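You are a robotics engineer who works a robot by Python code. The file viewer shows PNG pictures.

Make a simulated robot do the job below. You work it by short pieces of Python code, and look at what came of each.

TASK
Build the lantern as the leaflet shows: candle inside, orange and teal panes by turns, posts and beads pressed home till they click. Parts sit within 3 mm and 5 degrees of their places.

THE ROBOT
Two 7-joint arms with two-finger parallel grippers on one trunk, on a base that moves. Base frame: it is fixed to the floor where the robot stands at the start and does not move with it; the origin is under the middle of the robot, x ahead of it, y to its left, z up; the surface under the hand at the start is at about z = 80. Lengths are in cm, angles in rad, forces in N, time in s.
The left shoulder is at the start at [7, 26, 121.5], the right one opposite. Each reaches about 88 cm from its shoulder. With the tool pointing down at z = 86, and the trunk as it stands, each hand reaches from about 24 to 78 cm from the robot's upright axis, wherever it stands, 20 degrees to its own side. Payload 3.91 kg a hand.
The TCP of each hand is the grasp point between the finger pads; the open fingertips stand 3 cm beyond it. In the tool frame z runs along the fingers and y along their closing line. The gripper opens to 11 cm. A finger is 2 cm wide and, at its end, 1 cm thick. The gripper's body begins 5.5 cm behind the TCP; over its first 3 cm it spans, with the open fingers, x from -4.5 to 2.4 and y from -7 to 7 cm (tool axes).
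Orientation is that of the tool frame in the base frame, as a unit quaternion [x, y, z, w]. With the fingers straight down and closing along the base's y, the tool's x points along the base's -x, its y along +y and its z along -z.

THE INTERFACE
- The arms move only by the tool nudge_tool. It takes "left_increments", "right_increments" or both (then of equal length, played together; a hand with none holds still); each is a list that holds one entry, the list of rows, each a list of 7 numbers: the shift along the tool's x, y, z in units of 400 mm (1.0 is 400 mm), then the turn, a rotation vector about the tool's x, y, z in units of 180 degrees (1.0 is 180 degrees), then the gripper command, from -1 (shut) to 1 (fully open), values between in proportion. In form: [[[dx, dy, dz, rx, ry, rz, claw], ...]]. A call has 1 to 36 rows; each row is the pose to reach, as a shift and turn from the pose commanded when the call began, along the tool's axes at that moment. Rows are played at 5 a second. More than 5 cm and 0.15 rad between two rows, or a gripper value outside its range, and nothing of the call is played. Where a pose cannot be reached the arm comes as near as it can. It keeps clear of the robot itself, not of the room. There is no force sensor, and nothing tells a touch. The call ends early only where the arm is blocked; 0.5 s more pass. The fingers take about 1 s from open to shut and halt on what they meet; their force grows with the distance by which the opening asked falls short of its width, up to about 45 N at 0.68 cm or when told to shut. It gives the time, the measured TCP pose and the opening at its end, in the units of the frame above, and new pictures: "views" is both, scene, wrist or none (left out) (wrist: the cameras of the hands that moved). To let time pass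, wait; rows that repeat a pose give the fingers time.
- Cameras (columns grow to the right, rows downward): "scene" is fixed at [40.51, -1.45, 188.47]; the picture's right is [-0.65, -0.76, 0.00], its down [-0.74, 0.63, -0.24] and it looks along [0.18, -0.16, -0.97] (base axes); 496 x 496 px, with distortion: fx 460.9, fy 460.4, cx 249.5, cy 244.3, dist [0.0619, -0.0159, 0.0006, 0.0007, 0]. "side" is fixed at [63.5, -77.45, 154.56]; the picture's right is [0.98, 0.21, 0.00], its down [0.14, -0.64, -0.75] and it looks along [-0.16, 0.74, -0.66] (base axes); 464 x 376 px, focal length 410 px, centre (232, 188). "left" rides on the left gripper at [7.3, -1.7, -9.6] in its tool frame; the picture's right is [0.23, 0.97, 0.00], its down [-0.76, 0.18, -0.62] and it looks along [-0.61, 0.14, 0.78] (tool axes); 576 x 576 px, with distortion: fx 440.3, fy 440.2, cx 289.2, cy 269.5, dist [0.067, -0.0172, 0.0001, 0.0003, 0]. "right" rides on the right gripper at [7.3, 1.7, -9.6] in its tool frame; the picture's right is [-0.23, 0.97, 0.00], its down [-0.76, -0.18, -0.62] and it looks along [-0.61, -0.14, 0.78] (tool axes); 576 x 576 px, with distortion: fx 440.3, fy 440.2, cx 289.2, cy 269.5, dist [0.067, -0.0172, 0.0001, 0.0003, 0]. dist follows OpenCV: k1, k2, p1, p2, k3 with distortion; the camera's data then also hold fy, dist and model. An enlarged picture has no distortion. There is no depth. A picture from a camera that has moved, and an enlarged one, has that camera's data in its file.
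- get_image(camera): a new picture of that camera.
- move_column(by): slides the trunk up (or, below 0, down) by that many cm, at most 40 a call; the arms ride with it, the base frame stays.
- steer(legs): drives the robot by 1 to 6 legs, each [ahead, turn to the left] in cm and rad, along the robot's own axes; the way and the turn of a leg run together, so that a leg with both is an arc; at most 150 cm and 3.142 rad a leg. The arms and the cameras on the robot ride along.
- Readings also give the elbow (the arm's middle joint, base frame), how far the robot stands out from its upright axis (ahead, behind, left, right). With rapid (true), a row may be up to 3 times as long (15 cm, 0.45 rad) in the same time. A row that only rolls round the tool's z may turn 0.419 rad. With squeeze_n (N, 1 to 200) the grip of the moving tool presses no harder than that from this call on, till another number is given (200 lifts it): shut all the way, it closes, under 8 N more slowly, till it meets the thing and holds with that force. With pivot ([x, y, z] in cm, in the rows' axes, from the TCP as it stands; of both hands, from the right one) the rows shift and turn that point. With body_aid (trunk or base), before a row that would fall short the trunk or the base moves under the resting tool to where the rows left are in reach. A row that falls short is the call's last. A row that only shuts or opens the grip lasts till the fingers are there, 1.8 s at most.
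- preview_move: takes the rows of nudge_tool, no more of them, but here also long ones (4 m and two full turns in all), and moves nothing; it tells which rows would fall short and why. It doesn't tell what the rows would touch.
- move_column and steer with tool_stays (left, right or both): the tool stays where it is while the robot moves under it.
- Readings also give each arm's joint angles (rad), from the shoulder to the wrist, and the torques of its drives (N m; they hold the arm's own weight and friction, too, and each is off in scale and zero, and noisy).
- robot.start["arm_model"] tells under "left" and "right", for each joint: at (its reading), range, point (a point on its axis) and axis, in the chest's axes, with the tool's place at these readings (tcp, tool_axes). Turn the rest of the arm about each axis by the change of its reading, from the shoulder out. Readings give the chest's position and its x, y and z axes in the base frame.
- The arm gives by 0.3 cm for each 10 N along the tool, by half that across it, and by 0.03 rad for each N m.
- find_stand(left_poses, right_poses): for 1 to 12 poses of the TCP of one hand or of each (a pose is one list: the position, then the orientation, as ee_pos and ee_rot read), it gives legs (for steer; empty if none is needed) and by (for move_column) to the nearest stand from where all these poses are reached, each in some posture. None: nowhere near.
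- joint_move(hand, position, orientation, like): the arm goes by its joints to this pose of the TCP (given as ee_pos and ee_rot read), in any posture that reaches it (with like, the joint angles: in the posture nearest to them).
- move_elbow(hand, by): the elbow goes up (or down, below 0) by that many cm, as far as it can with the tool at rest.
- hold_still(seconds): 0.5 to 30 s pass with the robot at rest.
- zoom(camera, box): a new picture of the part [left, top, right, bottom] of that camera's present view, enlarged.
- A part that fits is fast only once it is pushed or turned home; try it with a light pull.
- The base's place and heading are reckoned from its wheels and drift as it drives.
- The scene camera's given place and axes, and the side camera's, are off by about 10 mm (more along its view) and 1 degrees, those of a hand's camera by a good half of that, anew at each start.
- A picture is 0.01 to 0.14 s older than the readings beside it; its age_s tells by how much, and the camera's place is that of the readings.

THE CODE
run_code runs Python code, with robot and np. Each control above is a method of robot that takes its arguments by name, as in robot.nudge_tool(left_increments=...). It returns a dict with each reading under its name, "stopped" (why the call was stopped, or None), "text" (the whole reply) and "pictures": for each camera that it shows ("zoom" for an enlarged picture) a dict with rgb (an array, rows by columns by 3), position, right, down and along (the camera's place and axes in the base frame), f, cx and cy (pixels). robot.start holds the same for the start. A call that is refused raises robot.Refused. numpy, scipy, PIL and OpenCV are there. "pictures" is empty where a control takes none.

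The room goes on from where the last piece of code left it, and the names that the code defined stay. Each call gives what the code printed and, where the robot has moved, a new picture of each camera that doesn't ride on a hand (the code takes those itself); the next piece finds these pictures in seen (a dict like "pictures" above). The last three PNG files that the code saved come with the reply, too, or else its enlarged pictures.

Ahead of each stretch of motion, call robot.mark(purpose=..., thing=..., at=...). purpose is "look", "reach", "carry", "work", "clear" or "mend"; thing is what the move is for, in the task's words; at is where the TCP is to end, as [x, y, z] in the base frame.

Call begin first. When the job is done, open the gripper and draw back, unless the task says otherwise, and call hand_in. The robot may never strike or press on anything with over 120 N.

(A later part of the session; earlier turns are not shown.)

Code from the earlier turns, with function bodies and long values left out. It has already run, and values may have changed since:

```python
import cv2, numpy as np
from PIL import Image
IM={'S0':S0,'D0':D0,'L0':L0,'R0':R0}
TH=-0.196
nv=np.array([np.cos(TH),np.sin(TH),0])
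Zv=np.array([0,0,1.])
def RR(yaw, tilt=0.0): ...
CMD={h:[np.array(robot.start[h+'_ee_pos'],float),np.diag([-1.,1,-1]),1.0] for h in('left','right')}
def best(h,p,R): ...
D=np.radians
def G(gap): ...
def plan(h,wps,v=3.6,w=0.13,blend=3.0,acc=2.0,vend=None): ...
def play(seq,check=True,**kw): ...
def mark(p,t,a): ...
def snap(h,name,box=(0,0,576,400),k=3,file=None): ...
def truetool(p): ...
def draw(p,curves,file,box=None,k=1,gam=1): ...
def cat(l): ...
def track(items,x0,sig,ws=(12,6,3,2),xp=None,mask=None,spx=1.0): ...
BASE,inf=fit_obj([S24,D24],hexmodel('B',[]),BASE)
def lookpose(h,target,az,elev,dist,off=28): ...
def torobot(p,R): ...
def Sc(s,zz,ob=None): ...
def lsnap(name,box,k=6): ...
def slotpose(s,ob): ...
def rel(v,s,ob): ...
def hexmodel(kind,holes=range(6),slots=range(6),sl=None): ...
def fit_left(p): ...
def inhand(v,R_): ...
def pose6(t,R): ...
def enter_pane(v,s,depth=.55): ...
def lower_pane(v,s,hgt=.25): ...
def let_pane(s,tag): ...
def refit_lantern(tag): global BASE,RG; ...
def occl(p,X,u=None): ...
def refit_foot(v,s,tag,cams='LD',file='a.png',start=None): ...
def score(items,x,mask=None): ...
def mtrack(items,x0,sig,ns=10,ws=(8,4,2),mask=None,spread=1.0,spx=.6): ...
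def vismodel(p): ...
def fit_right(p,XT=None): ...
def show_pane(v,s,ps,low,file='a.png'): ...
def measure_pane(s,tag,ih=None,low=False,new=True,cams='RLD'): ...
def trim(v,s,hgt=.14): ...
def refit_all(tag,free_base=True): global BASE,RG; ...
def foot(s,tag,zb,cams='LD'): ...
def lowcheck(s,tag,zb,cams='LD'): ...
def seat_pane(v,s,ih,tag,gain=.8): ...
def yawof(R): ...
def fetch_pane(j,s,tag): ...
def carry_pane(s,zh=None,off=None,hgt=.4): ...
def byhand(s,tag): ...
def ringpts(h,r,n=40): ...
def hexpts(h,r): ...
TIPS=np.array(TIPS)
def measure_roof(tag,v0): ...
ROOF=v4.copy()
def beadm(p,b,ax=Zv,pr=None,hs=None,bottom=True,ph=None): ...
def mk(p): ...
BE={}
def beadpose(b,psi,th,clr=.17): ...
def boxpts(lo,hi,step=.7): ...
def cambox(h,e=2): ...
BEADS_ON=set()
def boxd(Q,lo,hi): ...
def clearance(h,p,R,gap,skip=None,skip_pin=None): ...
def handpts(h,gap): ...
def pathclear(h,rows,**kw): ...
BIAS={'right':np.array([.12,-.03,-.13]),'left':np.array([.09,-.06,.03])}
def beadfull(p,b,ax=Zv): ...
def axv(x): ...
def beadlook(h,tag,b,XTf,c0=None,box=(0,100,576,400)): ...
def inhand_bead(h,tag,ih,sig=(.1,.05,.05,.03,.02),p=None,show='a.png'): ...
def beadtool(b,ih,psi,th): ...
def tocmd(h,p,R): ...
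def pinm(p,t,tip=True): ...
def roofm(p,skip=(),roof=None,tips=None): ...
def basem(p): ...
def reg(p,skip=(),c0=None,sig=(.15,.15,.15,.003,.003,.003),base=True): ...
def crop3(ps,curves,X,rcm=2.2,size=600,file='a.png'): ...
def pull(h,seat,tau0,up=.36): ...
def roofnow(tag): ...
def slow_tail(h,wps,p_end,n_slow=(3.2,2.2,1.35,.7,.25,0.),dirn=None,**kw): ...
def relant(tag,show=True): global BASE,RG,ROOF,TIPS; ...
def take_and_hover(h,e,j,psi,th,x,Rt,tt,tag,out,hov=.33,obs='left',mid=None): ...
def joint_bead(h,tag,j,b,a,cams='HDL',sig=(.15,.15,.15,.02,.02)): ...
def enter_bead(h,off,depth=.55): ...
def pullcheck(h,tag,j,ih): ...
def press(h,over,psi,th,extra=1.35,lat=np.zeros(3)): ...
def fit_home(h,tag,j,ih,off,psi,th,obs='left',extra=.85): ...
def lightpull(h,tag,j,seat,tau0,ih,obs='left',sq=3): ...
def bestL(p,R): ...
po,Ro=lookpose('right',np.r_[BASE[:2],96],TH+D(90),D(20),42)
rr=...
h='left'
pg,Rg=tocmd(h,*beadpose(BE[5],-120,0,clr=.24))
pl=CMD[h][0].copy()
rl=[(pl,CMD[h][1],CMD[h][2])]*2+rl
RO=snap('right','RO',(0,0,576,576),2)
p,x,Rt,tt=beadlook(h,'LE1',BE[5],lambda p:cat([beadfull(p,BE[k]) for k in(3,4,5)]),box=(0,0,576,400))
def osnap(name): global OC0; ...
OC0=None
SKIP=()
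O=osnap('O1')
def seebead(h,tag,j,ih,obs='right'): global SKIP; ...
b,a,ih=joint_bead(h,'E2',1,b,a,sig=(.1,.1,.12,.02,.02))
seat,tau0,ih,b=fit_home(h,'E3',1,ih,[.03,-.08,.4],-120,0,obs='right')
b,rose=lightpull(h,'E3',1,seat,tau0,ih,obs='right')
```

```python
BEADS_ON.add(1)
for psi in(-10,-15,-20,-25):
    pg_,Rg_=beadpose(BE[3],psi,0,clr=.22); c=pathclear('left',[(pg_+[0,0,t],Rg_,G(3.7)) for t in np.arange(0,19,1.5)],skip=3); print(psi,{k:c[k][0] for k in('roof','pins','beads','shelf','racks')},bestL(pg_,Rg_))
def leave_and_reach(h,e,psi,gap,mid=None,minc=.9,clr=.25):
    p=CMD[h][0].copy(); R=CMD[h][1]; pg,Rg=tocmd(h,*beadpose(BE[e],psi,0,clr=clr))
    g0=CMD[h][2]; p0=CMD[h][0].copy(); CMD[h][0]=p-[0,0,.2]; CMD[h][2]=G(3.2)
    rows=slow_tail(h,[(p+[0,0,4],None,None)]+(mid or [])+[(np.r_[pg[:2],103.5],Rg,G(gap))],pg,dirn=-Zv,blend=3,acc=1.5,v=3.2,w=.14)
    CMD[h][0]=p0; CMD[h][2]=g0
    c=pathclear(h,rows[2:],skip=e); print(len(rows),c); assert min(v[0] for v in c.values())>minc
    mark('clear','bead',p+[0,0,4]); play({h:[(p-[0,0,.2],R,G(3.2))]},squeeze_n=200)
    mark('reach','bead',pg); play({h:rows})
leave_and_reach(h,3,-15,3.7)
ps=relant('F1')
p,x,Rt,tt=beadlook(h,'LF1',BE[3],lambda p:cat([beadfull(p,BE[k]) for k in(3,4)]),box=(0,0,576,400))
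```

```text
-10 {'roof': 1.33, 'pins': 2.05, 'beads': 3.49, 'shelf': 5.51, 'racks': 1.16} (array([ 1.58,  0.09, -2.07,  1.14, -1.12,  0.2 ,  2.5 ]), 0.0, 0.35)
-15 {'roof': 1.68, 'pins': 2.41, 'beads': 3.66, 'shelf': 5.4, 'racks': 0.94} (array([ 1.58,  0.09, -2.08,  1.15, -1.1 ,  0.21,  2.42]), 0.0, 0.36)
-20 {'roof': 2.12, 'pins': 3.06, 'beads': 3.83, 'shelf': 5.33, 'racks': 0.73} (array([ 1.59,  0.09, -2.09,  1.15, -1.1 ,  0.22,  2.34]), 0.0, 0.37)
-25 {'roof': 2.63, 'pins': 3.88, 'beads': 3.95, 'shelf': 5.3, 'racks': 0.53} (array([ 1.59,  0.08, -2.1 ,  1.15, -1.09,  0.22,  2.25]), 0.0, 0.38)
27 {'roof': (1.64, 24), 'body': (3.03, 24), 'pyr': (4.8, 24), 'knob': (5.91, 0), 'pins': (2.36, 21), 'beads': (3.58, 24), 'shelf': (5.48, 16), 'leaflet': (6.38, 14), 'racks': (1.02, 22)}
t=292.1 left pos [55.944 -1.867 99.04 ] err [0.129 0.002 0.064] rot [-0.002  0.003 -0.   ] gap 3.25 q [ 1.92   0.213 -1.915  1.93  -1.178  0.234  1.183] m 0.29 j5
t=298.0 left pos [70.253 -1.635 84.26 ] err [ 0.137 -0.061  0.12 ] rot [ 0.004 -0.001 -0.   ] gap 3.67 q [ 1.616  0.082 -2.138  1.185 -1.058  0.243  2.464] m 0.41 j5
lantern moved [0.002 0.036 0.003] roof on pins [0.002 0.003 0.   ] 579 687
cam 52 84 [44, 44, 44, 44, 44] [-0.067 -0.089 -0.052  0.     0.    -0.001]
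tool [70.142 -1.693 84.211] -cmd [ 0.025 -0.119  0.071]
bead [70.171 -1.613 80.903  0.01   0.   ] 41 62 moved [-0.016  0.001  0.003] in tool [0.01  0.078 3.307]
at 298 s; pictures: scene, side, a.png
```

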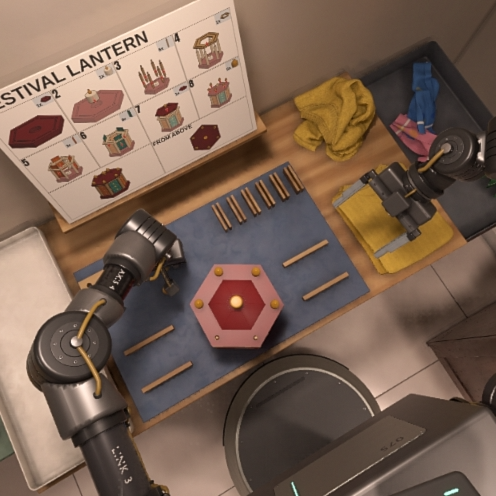

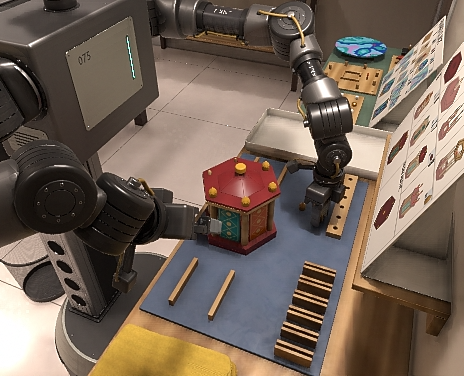

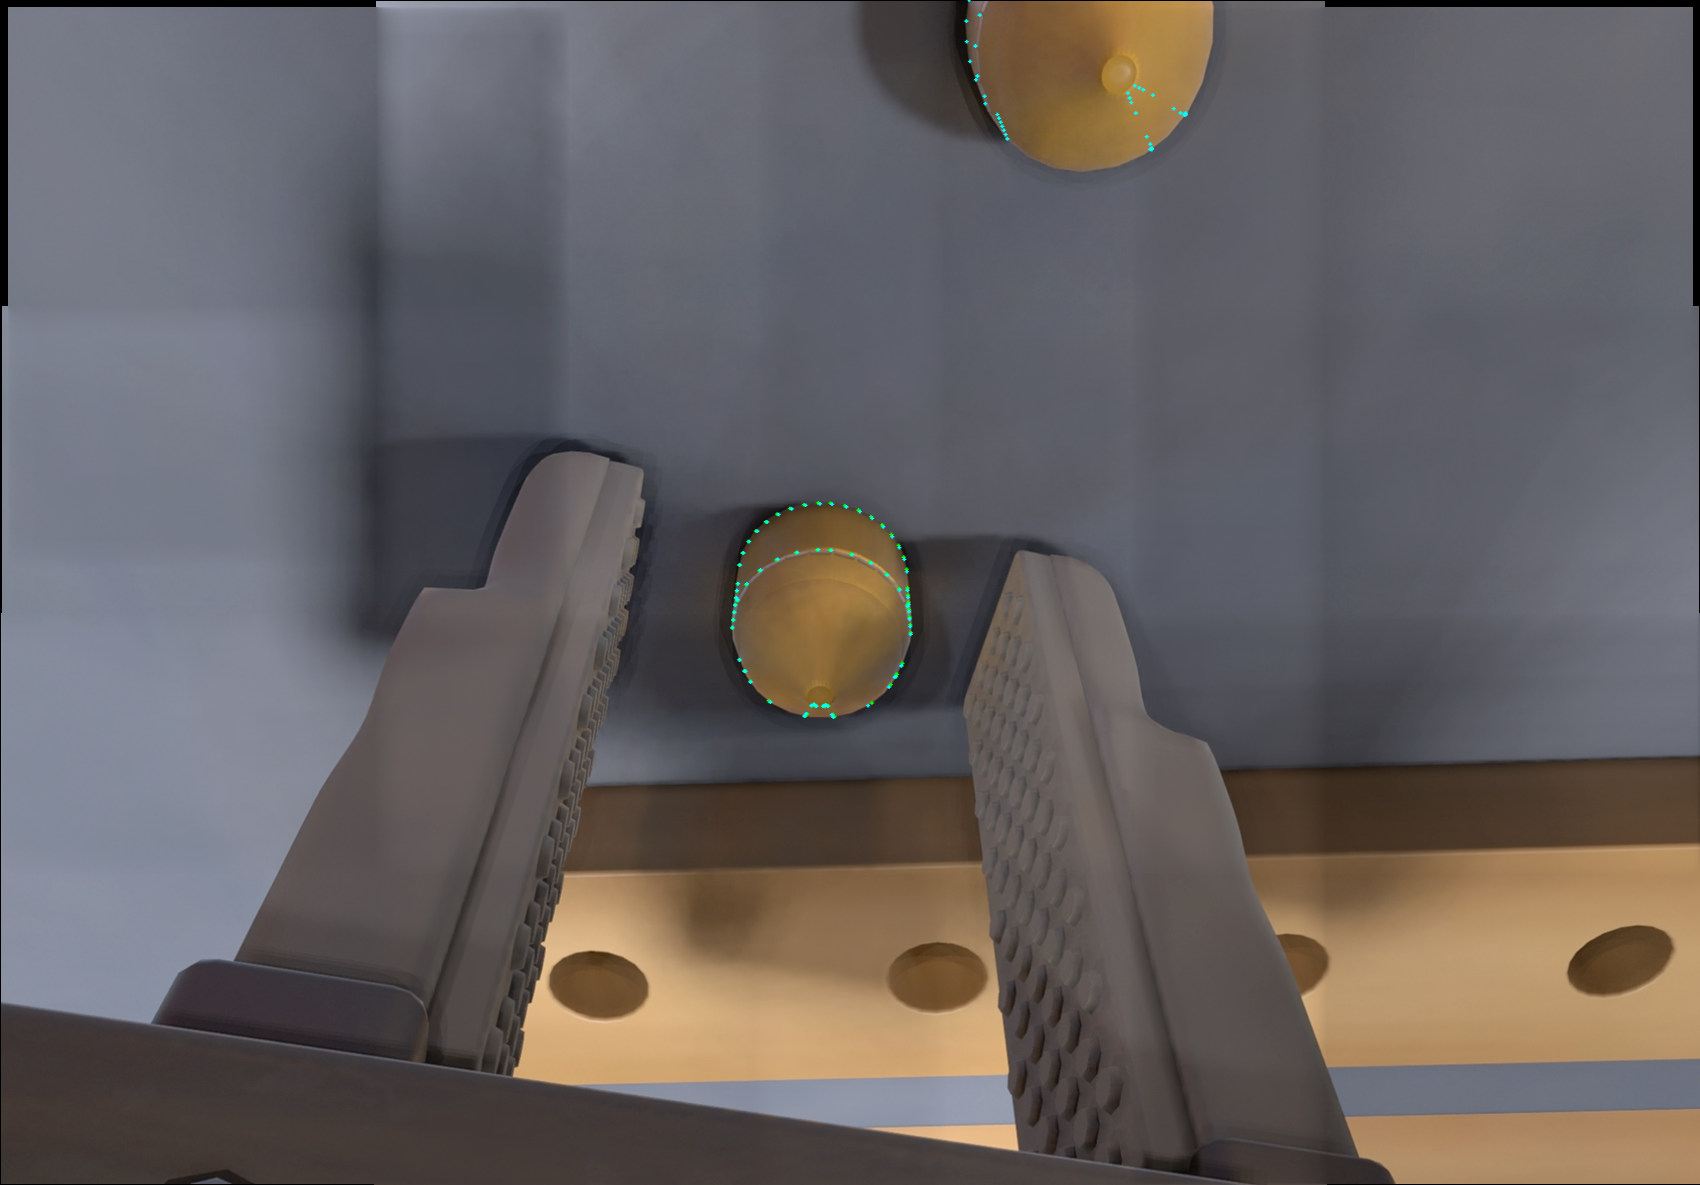

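```python
BIAS['left']=np.array([.09,-.1,.04])
b,a,ih=take_and_hover(h,3,2,-62,0,x,Rt,tt,'F2',np.zeros(3),obs='right')
b,a,ih=joint_bead(h,'F2',2,b,a,sig=(.1,.1,.12,.02,.02))
```

```text
t=298.7 left pos [70.243 -1.635 84.24 ] err [ 0.127 -0.061  0.1  ] rot [ 0.004 -0.001 -0.   ] gap 1.67 q [ 1.614  0.082 -2.138  1.183 -1.059  0.243  2.463] m 0.41 j5
in hand [-0.05  -0.004  3.298 -0.019  0.003] 31 41
20 {'roof': (1.42, 19), 'body': (2.82, 19), 'pyr': (1.72, 19), 'knob': (4.78, 13), 'pins': (2.35, 0), 'beads': (3.54, 0), 'shelf': (5.48, 2), 'leaflet': (6.38, 2), 'racks': (1.49, 0)}
t=303.0 left pos [48.348 -0.5   99.88 ] err [ 0.085 -0.126 -0.061] rot [-0.001  0.004  0.003] gap 1.67 q [ 1.97   0.194 -1.862  2.231 -1.157  0.169  2.51 ] m 0.28 j4
left reg 98 132 [87, 87, 87]
in hand [-0.044 -0.006  3.3    0.01   0.001] 32 41
bead - tip [0.041 0.059 0.369] over roof 1.2363219945264206 axis [0.003 0.012 1.   ] tool-cmd [ 0.15  -0.041  0.081]
right reg 255 342 [218, 217, 217]
joint: bead - tip [0.027 0.085 0.43 ] axis [-0.003  0.009  1.   ] 77 109 [68, 68, 68, 68, 68] in hand [-0.016 -0.012  3.238] finger corner over bead bottom 0.208
at 303 s; pictures: scene, side, b.png, a.png
```

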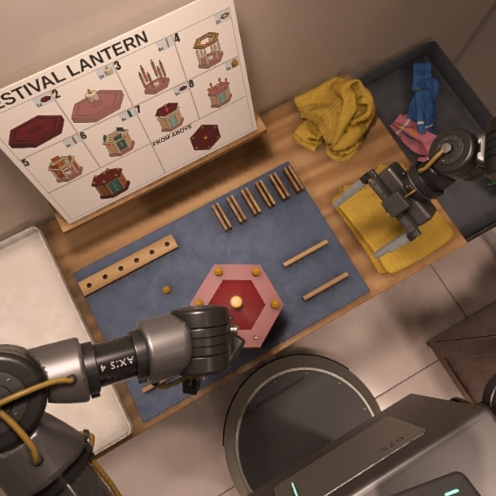

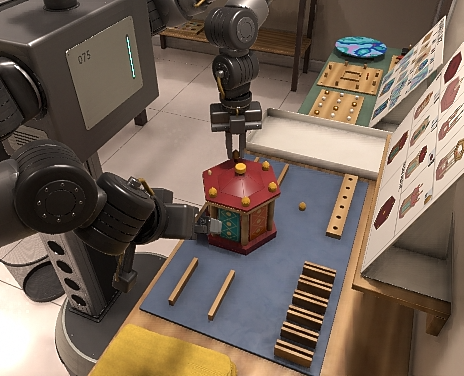

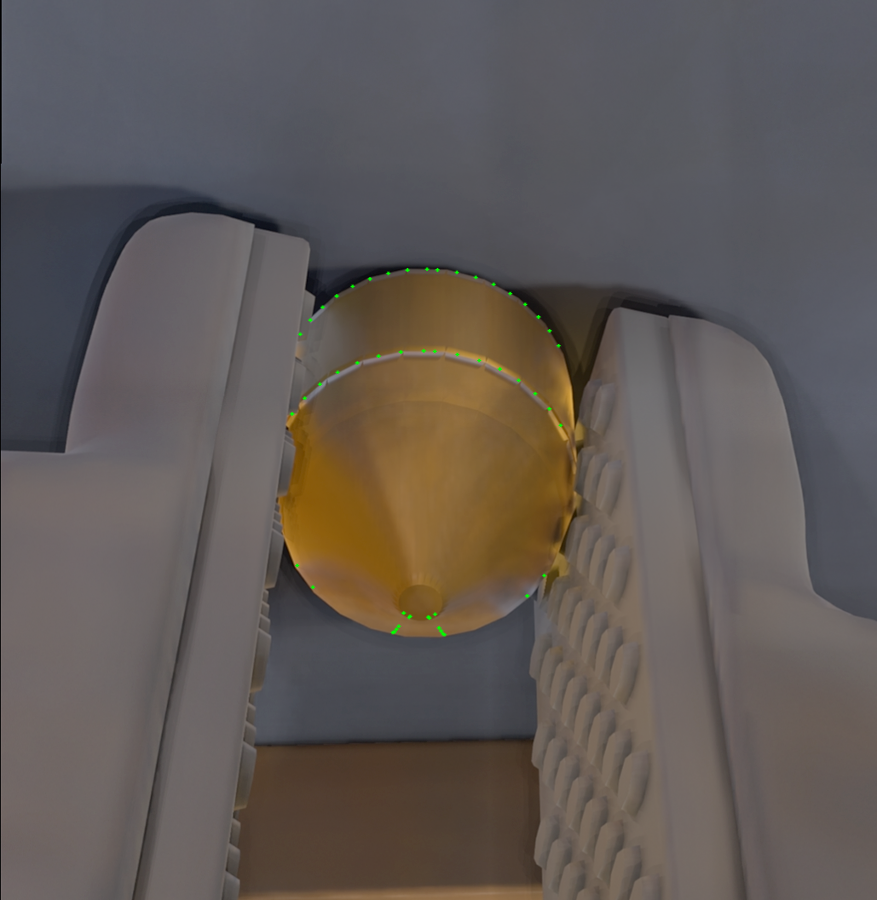

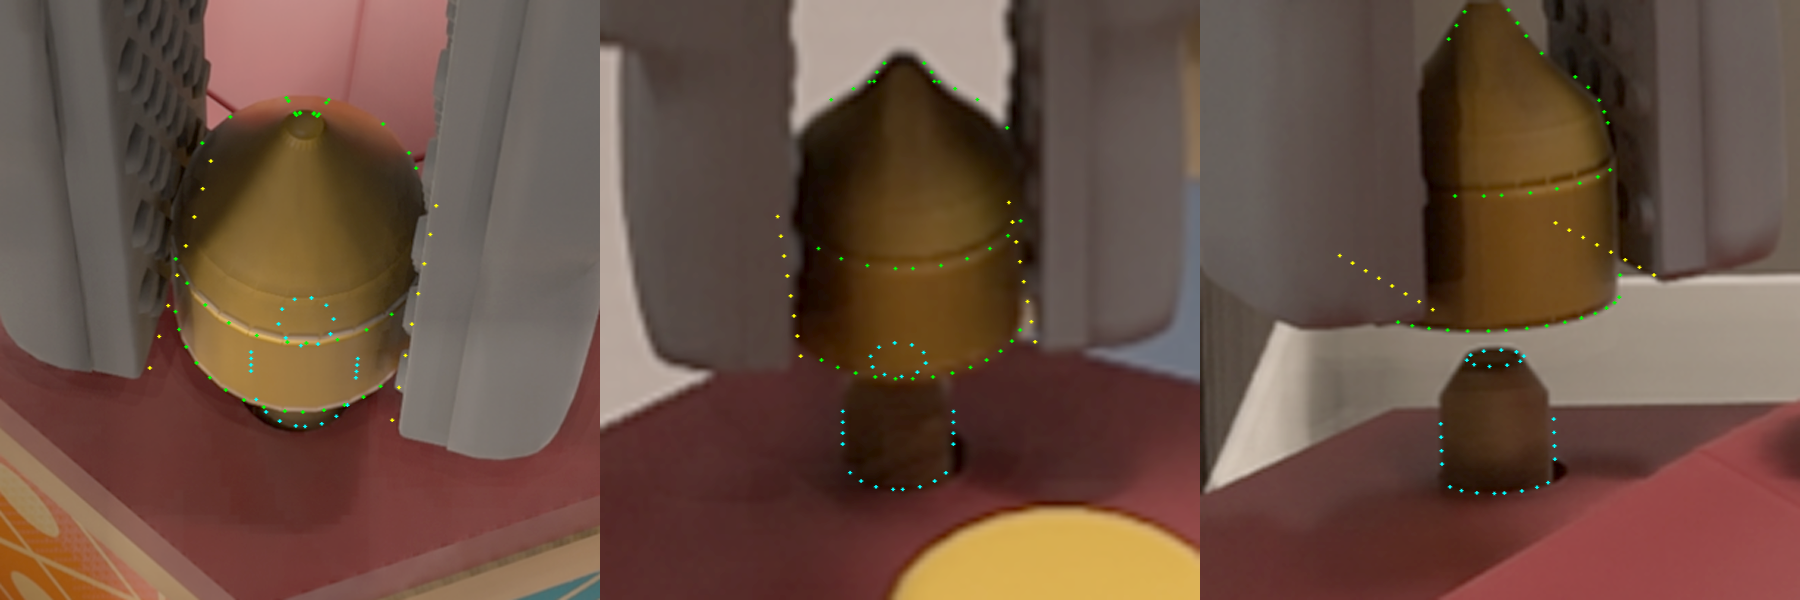

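```python
seat,tau0,ih,b=fit_home(h,'F3',2,ih,[.025,.065,.42],-62,0,obs='right')
assert b[2]-TIPS[2][2]<-.75
b,rose=lightpull(h,'F3',2,seat,tau0,ih,obs='right')
```

```text
t=304.1 left pos [48.418 -0.59  99.07 ] err [ 0.18  -0.151  0.099] rot [-0.001  0.004  0.003] gap 1.67 q [ 1.95   0.188 -1.873  2.227 -1.157  0.145  2.506] m 0.29 j4
enter [ 0.199 -0.295  1.106] 0.8100000000000023 of 0.97
t=305.3 left pos [48.428 -0.47  98.69 ] err [ 0.19  -0.031  0.819] rot [ 0.002 -0.006  0.005] gap 1.67 q [ 1.939  0.182 -1.878  2.224 -1.161  0.127  2.51 ] m 0.29 j4
force [ 0.503  3.488 26.013] went down 0.37999999999999545
left reg 89 107 [79, 79, 79]
in hand [-0.021  0.001  3.236  0.001  0.002] 33 41
bead - tip [ 0.002 -0.011 -0.812] over roof 0.056028769652968435 axis [-0.012  0.008  1.   ] tool-cmd [ 0.102 -0.079  0.906]
right reg 250 325 [202, 202, 202]
joint: bead - tip [-0.005 -0.01  -0.818] axis [-0.006 -0.014  1.   ] 83 106 [66, 66, 66, 65, 65] in hand [-0.018 -0.006  3.242] finger corner over bead bottom 0.198
t=305.9 left pos [48.448 -0.479 98.67 ] err [ 0.21  -0.041 -0.051] rot [ 0.001 -0.     0.001] gap 1.64 q [ 1.941  0.183 -1.874  2.227 -1.161  0.134  2.51 ] m 0.29 j4
t=307.2 left pos [48.298 -0.51  99.16 ] err [ 0.06  -0.072 -0.041] rot [0.004 0.003 0.001] gap 1.75 q [ 1.95   0.187 -1.868  2.229 -1.164  0.147  2.512] m 0.28 j4
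pull [-0.215 -0.758 -6.13 ] hand rose 0.46999999999999886
left reg 86 116 [76, 75, 75]
in hand [ 0.095 -0.023  3.262  0.022 -0.002] 36 48
bead - tip [-0.06   0.107 -0.552] over roof 0.31525842973968565 axis [-0.006  0.004  1.   ] tool-cmd [ 0.122 -0.073 -0.135]
right reg 233 332 [203, 203, 203]
left reg 91 111 [79, 77, 77]
joint: bead - tip [-0.01  -0.005 -0.813] axis [-0.001 -0.016  1.   ] 60 78 [50, 47, 47, 47, 47] in hand [-0.025 -0.008  3.534] finger corner over bead bottom 0.496
roof [ 0.007  0.002 -0.015 -0.002  0.    -0.001] 157 165
slid in the pads [-0.007 -0.003  0.291] roof at this pin rose -0.016250648841847237
at 307 s; pictures: scene, side, a.png
```

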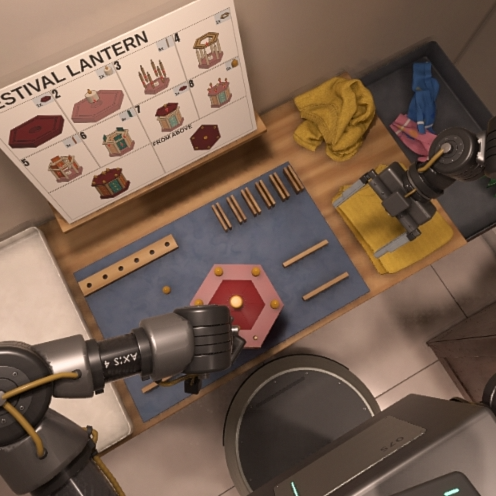

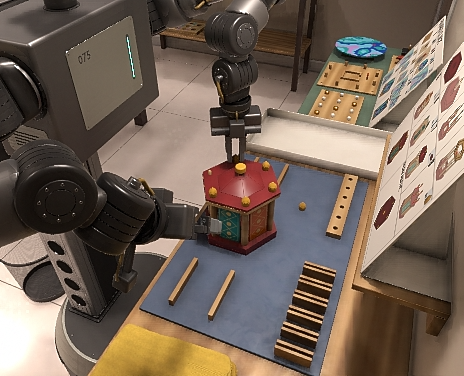

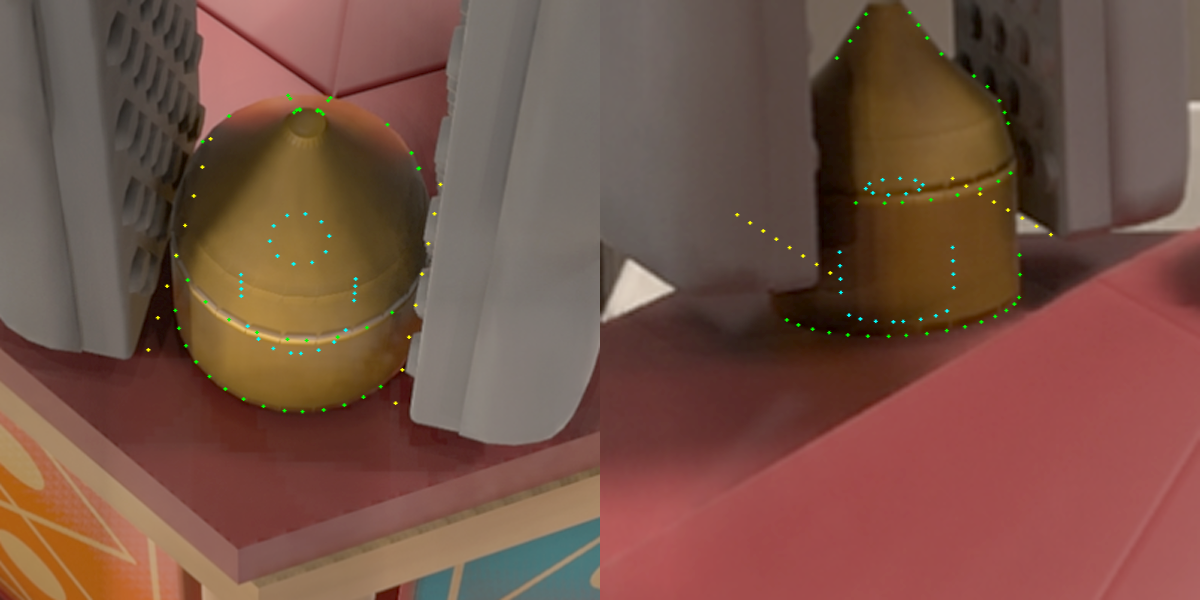

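```python
BEADS_ON.add(2); BIAS['left']=np.array([.05,-.07,.04])
leave_and_reach(h,4,-135,4.2,minc=1.5)
ps=relant('G1')
p,x,Rt,tt=beadlook(h,'LG1',BE[4],lambda p:cat([beadfull(p,BE[4]),basem(p)]),box=(0,0,576,400))
```

```text
23 {'roof': (3.75, 13), 'body': (4.58, 14), 'pyr': (4.47, 1), 'knob': (5.48, 1), 'pins': (2.45, 0), 'beads': (9.0, 0), 'shelf': (8.26, 14), 'leaflet': (9.16, 10), 'racks': (4.73, 20)}
t=307.7 left pos [48.389 -0.66  98.99 ] err [ 0.15  -0.221 -0.011] rot [0.004 0.003 0.001] gap 3.26 q [ 1.957  0.18  -1.883  2.225 -1.145  0.145  2.512] m 0.29 j4
t=312.8 left pos [65.749  1.665 84.15 ] err [ 0.167 -0.025  0.03 ] rot [ 0.001  0.004 -0.001] gap 4.14 q [ 1.679  0.183 -2.21   1.499 -0.96   0.154  0.543] m 0.36 j3
lantern moved [ 0.011  0.002 -0.001] roof on pins [-0.     0.002 -0.   ] 612 718
cam 38 63 [34, 34, 34, 34, 34] [ 0.067  0.028  0.002 -0.     0.001  0.   ]
tool [65.66   1.578 84.105] -cmd [ 0.079 -0.113 -0.015]
bead [65.627  1.619 80.902  0.008  0.008] 43 61 moved [-0.004 -0.002  0.002] in tool [ 0.011 -0.043  3.203]
at 313 s; pictures: scene, side, a.png
```

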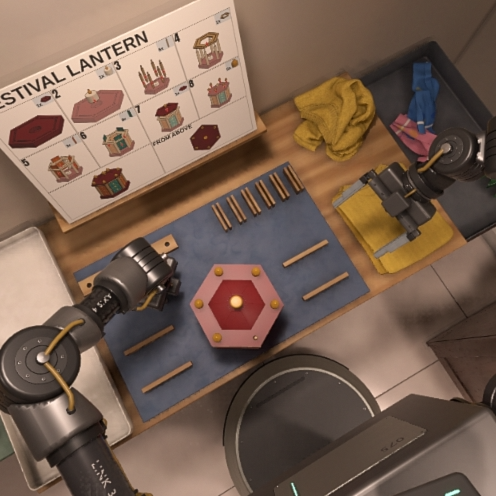

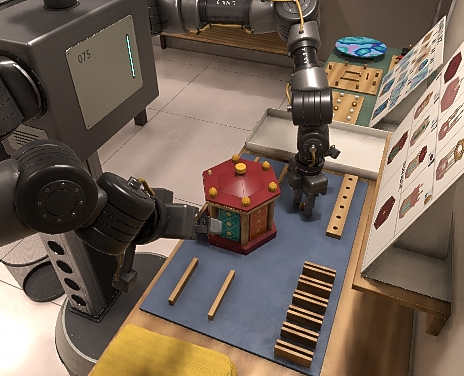

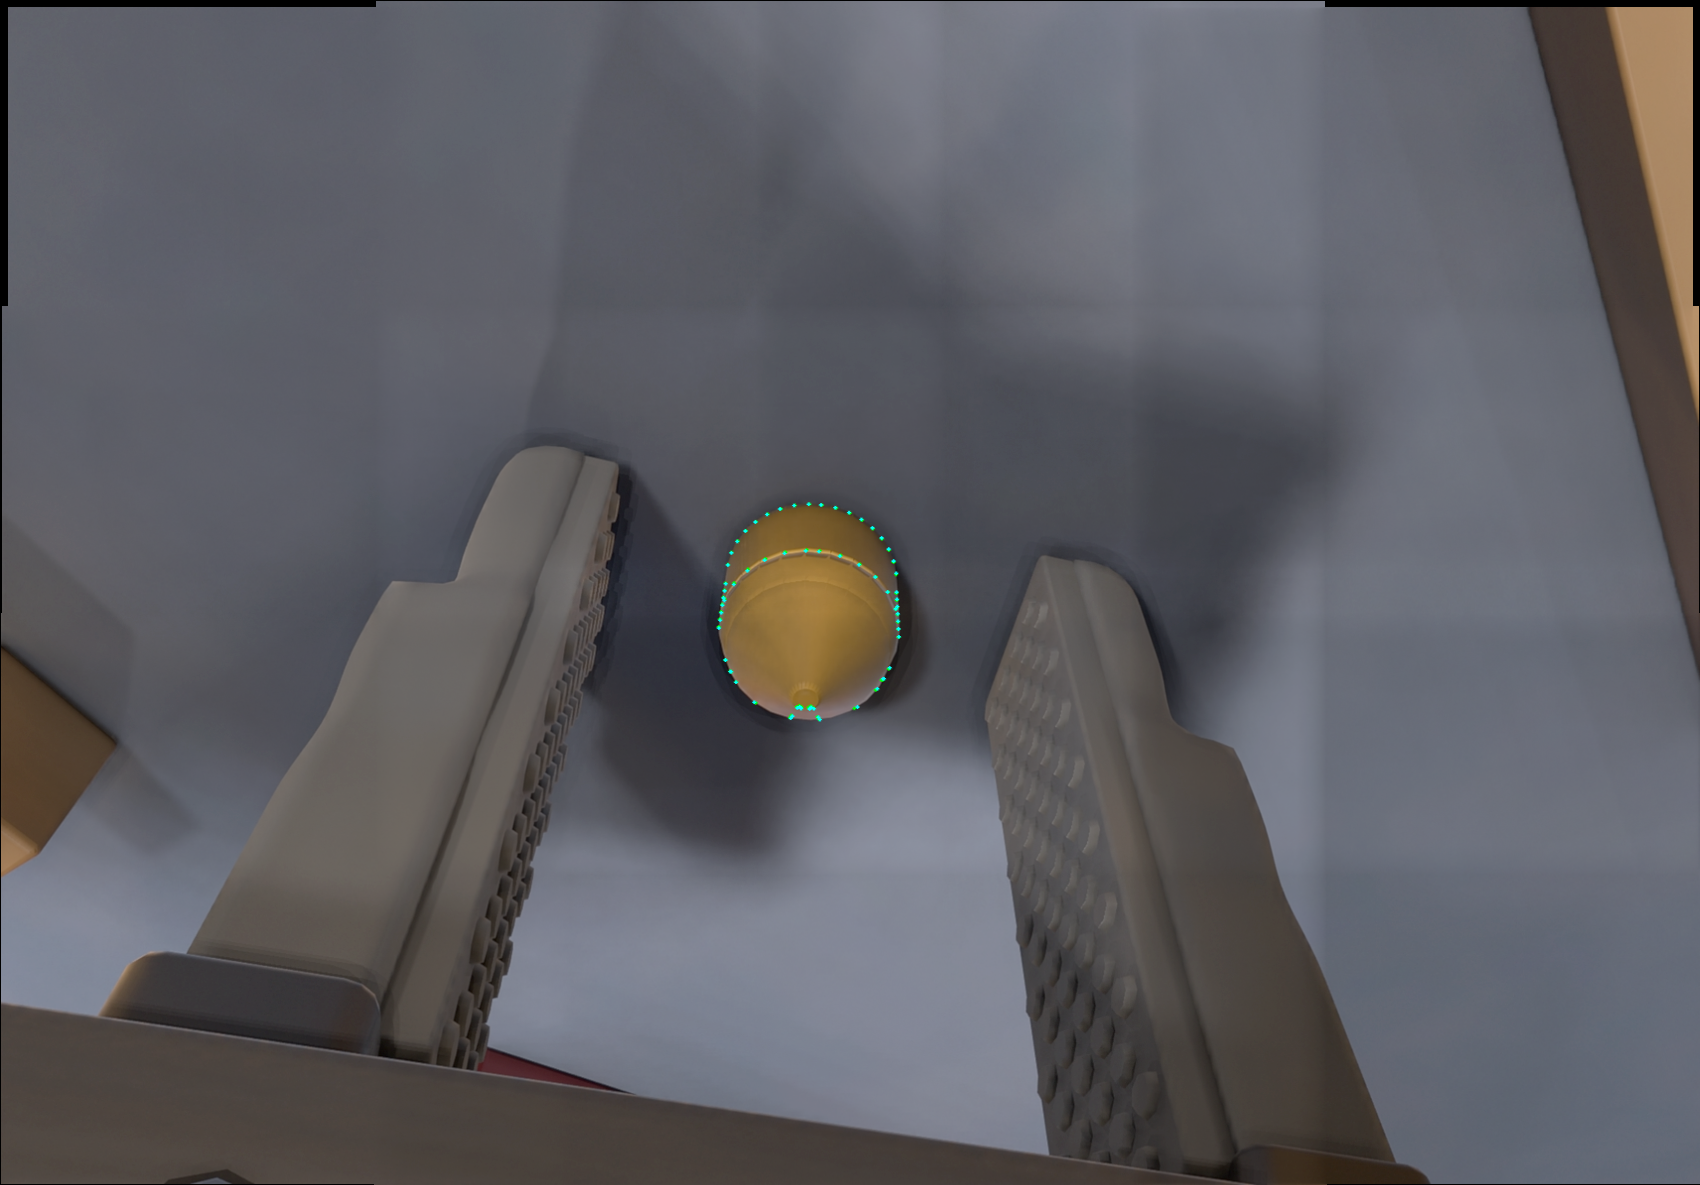

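```python
BIAS['left']=np.array([.11,-.08,.05])
b,a,ih=take_and_hover(h,4,3,-168,0,x,Rt,tt,'G2',np.zeros(3),obs='right')
b,a,ih=joint_bead(h,'G2',3,b,a,sig=(.1,.1,.12,.02,.02))
```

```text
t=313.5 left pos [65.759  1.655 84.1  ] err [ 0.177 -0.035 -0.02 ] rot [ 0.001  0.004 -0.001] gap 1.7 q [ 1.679  0.182 -2.21   1.497 -0.962  0.154  0.541] m 0.36 j3
in hand [ 0.004  0.005  3.201 -0.006 -0.001] 29 39
20 {'roof': (1.32, 19), 'body': (2.71, 19), 'pyr': (1.55, 19), 'knob': (1.86, 12), 'pins': (3.04, 10), 'beads': (9.0, 0), 'shelf': (8.28, 2), 'leaflet': (9.16, 2), 'racks': (6.38, 0)}
t=317.8 left pos [43.343 -6.372 99.79 ] err [-0.022 -0.134 -0.046] rot [ 0.    -0.003  0.007] gap 1.7 q [ 2.005 -0.03  -1.848  2.178 -1.086  0.208  0.841] m 0.34 j4
left reg 45 69 [41, 41, 41]
in hand [ 0.013  0.003  3.2   -0.009  0.001] 32 48
bead - tip [-0.096 -0.101  0.359] over roof 1.226885455411093 axis [-0.009 -0.001  1.   ] tool-cmd [ 0.006 -0.181  0.078]
right reg 259 356 [223, 223, 223]
joint: bead - tip [-0.059 -0.092  0.43 ] axis [-0.009 -0.002  1.   ] 34 43 [31, 31, 31, 31, 31] in hand [ 0.049 -0.005  3.129] finger corner over bead bottom 0.103
at 318 s; pictures: scene, side, b.png, a.png
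```

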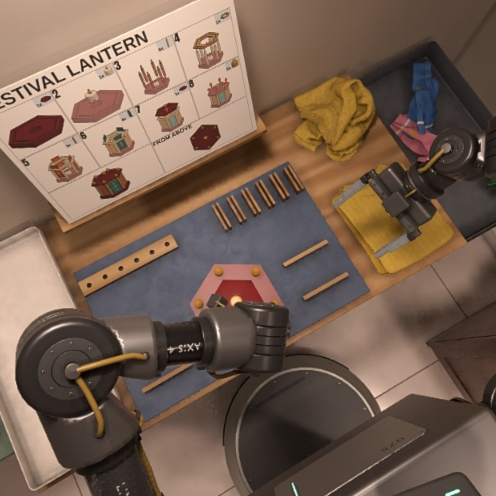

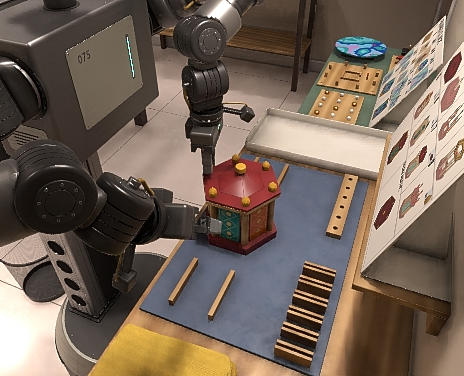

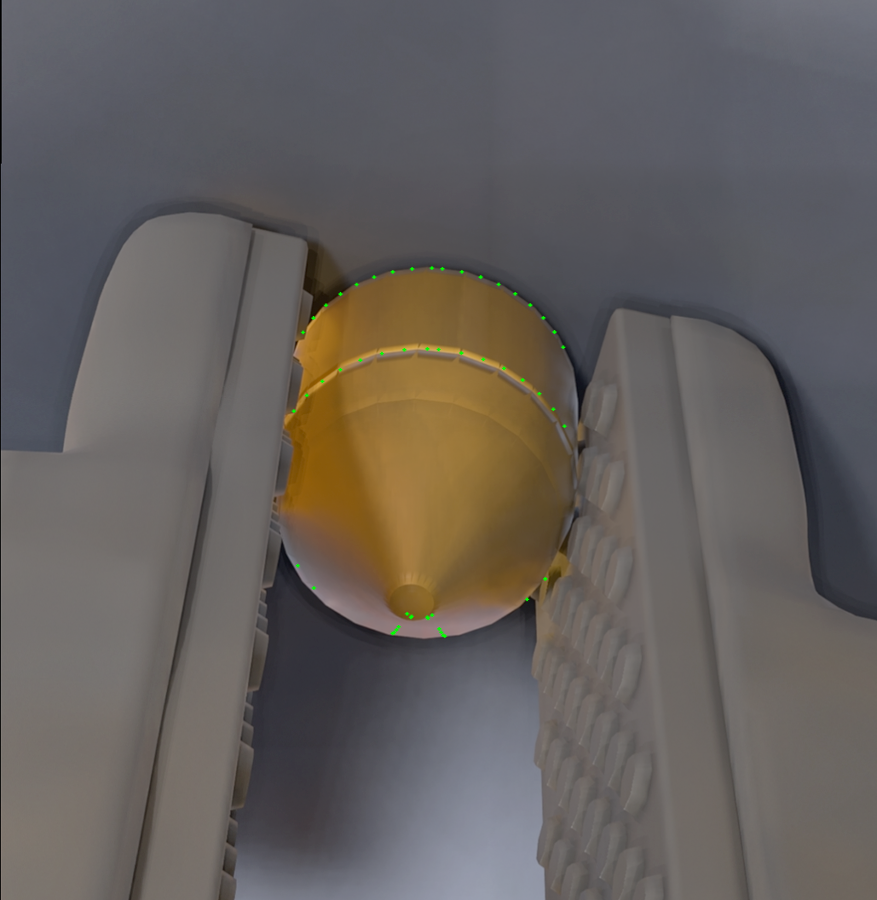

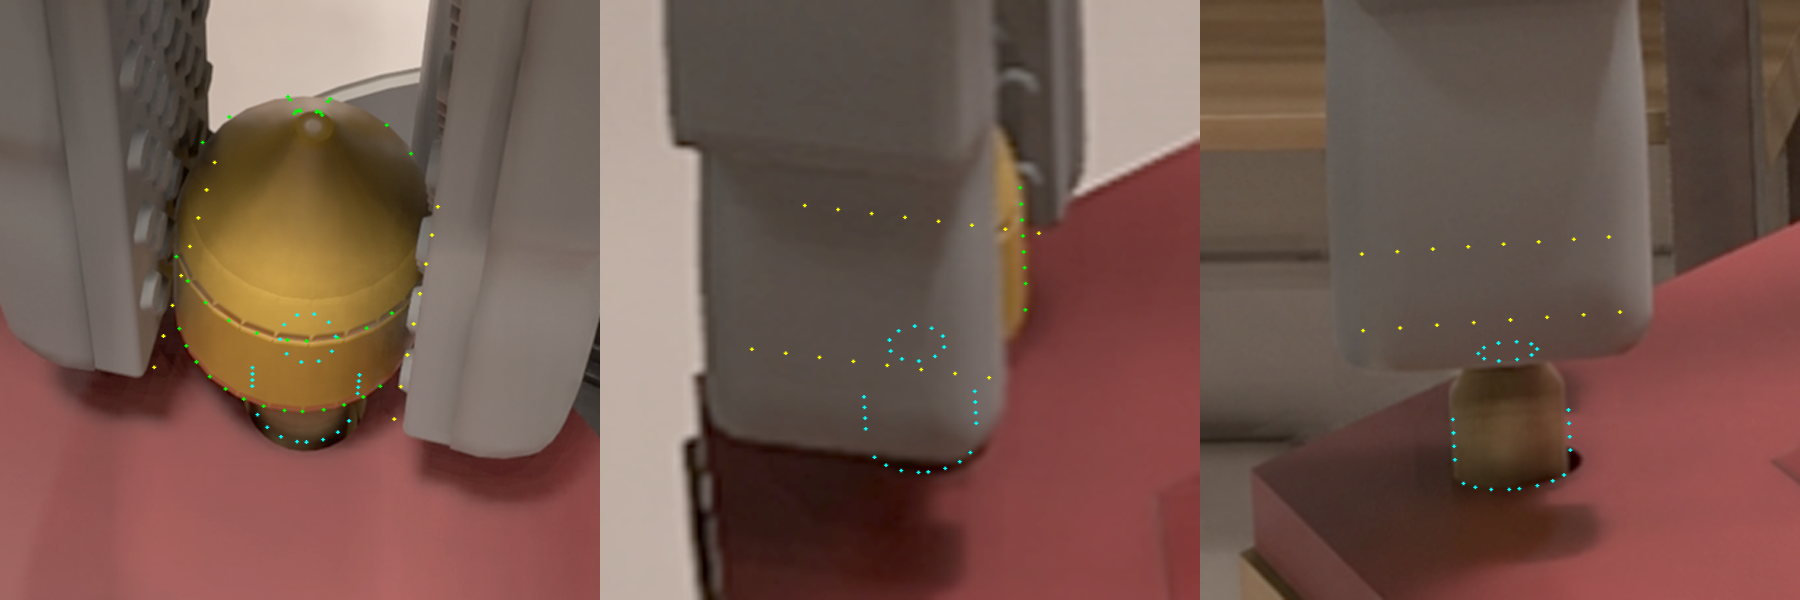

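```python
seat,tau0,ih,b=fit_home(h,'G3',3,ih,[-.06,-.085,.41],-168,0,obs='right')
assert b[2]-TIPS[3][2]<-.72
b,rose=lightpull(h,'G3',3,seat,tau0,ih,obs='right')
Rt,tt=truetool(IM['HG3q']); b,a,_=joint_bead(h,'G3q',3,TIPS[3]-[0,0,.65],Zv,cams='HDL',sig=(.02,.02,.25,.01,.01))
```

```text
t=319.1 left pos [43.432 -6.171 98.91 ] err [ 0.007 -0.018  0.034] rot [-0.002 -0.003  0.007] gap 1.7 q [ 1.984 -0.031 -1.862  2.176 -1.086  0.183  0.836] m 0.34 j4
enter [-0.942  0.358  1.867] 0.8800000000000097 of 0.96
t=320.4 left pos [43.473 -6.271 98.56 ] err [ 0.048 -0.118  0.784] rot [-0.004 -0.003 -0.001] gap 1.69 q [ 1.974 -0.03  -1.868  2.171 -1.086  0.176  0.82 ] m 0.34 j4
force [-0.691 -1.318 26.226] went down 0.3499999999999943
left reg 41 64 [34, 34, 32]
in hand [ 0.031 -0.008  3.125 -0.007 -0.001] 34 49
bead - tip [ 0.079  0.03  -0.767] over roof 0.10083737567181572 axis [-0.019  0.002  1.   ] tool-cmd [ 0.097 -0.137  0.937]
right reg 240 330 [209, 209, 209]
joint: bead - tip [ 0.085  0.035 -0.759] axis [-0.017  0.     1.   ] 29 41 [24, 24, 24, 24, 24] in hand [ 0.037 -0.012  3.118] finger corner over bead bottom 0.097
t=321.0 left pos [43.493 -6.271 98.56 ] err [ 0.068 -0.118 -0.066] rot [0.    0.003 0.001] gap 1.69 q [ 1.976 -0.03  -1.864  2.173 -1.087  0.182  0.822] m 0.34 j4
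t=322.1 left pos [43.583 -6.411 99.1  ] err [ 0.158 -0.258 -0.006] rot [0.002 0.003 0.001] gap 1.8 q [ 1.986 -0.026 -1.855  2.171 -1.089  0.195  0.822] m 0.34 j4
pull [ 0.539  1.532 -0.334] hand rose 0.539999999999992
left reg 49 69 [40, 39, 38]
in hand [ 0.124 -0.027  3.132  0.003 -0.002] 27 39
bead - tip [ 0.203 -0.015 -0.235] over roof 0.6326753453604681 axis [-0.01  -0.002  1.   ] tool-cmd [ 0.144 -0.217  0.147]
right reg 234 323 [190, 189, 188]
left reg 51 67 [42, 42, 42]
joint: bead - tip [ 0.03  -0.052 -0.532] axis [ 0.008 -0.007  1.   ] 34 47 [29, 29, 28, 28, 28] in hand [-0.016 -0.018  3.41 ] finger corner over bead bottom 0.377
roof [ 0.009  0.041 -0.012 -0.005  0.    -0.001] 135 146
slid in the pads [-0.053 -0.006  0.293] roof at this pin rose -0.016113807672880398
joint: bead - tip [ 0.001  0.001 -0.69 ] axis [0.001 0.001 1.   ] 20 25 [17, 17, 17, 17, 14] in hand [-0.043 -0.071  3.569] finger corner over bead bottom 0.535
at 322 s; pictures: scene, side, a.png
```

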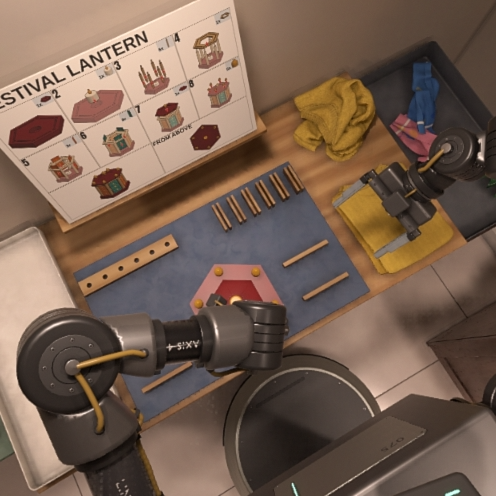

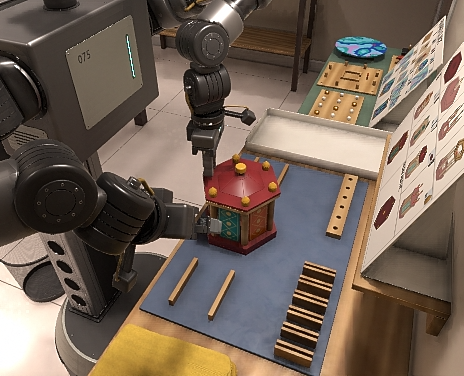

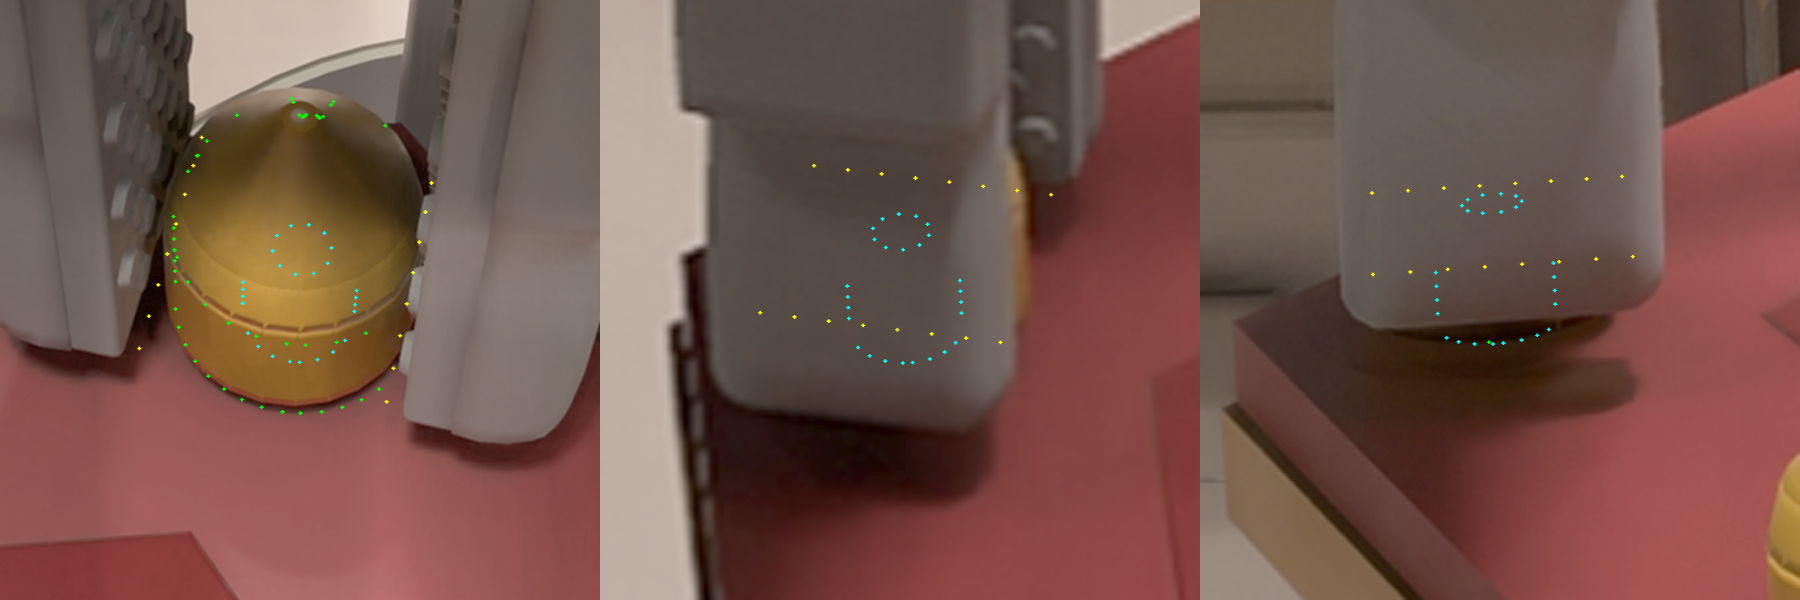

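```python
p=CMD[h][0].copy(); R=CMD[h][1]; mark('mend','bead',p+[0,0,1.0])
play({h:[(p,R,-1),(p,R,-1)]+[(p+[0,0,t],R,-1) for t in(.3,1.0,1.9,2.6,2.7,2.2,1.5,1.05,.95)]},squeeze_n=200)
ih=(np.array([-.016,-.01,3.41]),ih[1])
b,a,ih=seebead(h,'G4',3,ih)
b,a,ih=joint_bead(h,'G4',3,b,a,sig=(.1,.1,.12,.02,.02))
```

```text
t=324.8 left pos [43.493 -6.291 99.96 ] err [ 0.068 -0.138 -0.096] rot [0.002 0.003 0.001] gap 1.66 q [ 2.014 -0.023 -1.852  2.178 -1.077  0.218  0.827] m 0.34 j4
left reg 51 70 [42, 42, 41]
in hand [-0.008 -0.013  3.413  0.012 -0.002] 35 46
bead - tip [-0.016 -0.007  0.345] over roof 1.2123616459339672 axis [-0.001 -0.001  1.   ] tool-cmd [ 0.06  -0.19   0.056]
right reg 221 341 [190, 189, 189]
joint: bead - tip [-0.025 -0.002  0.338] axis [ 0.005 -0.003  1.   ] 30 42 [28, 28, 28, 28, 28] in hand [-0.016 -0.018  3.42 ] finger corner over bead bottom 0.39
at 325 s; pictures: scene, side, a.png
```

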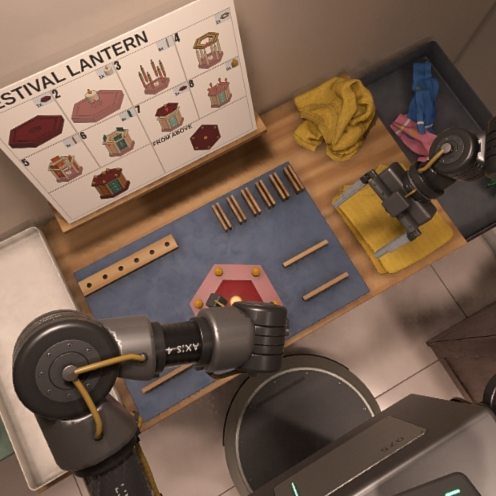

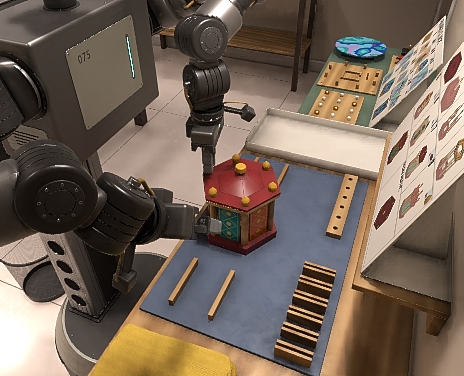

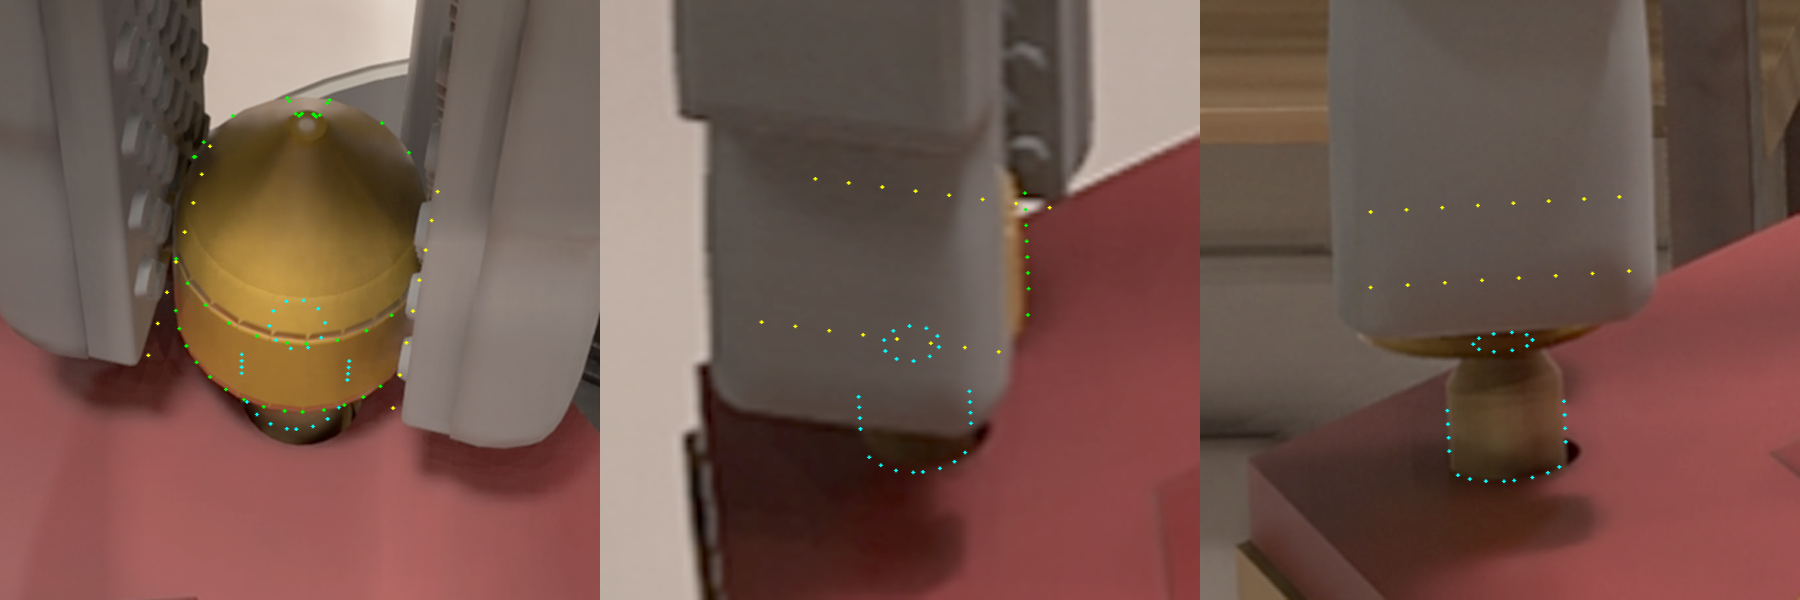

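```python
ps=relant('G5'); OC0=None
b,a,ih=seebead(h,'G6',3,ih)
P=IM['HG6']; O=IM['LG6']
x,inf=track([(q,lambda x,q=q:(*pinm(q,np.r_[x,TIPS[3][2]],False),None)) for q in (P,O)],TIPS[3][:2],[.06,.06],ws=(8,4,2)); print('pin',x-TIPS[3][:2],inf)
b,a,ih=joint_bead(h,'G6',3,b,a,sig=(.05,.05,.08,.02,.02))
```

```text
lantern moved [ 0.004  0.053 -0.005] roof on pins [ 0.009 -0.008 -0.001] 488 594
left reg 49 71 [42, 42, 42]
in hand [-0.017 -0.014  3.42   0.001 -0.001] 35 47
bead - tip [-0.075 -0.055  0.277] over roof 1.1441470119616355 axis [ 0.006 -0.001  1.   ] tool-cmd [ 0.023 -0.145 -0.006]
right reg 257 359 [218, 218, 218]
pin [-0.014  0.006] {'n': 21, 'inl': 16, 'med': 0.33, 'sd': array([0.015, 0.025])}
joint: bead - tip [-0.086 -0.053  0.257] axis [ 0.005 -0.001  1.   ] 34 45 [32, 32, 32, 32, 32] in hand [-0.027 -0.016  3.439] finger corner over bead bottom 0.409
at 325 s; pictures: a.png
```

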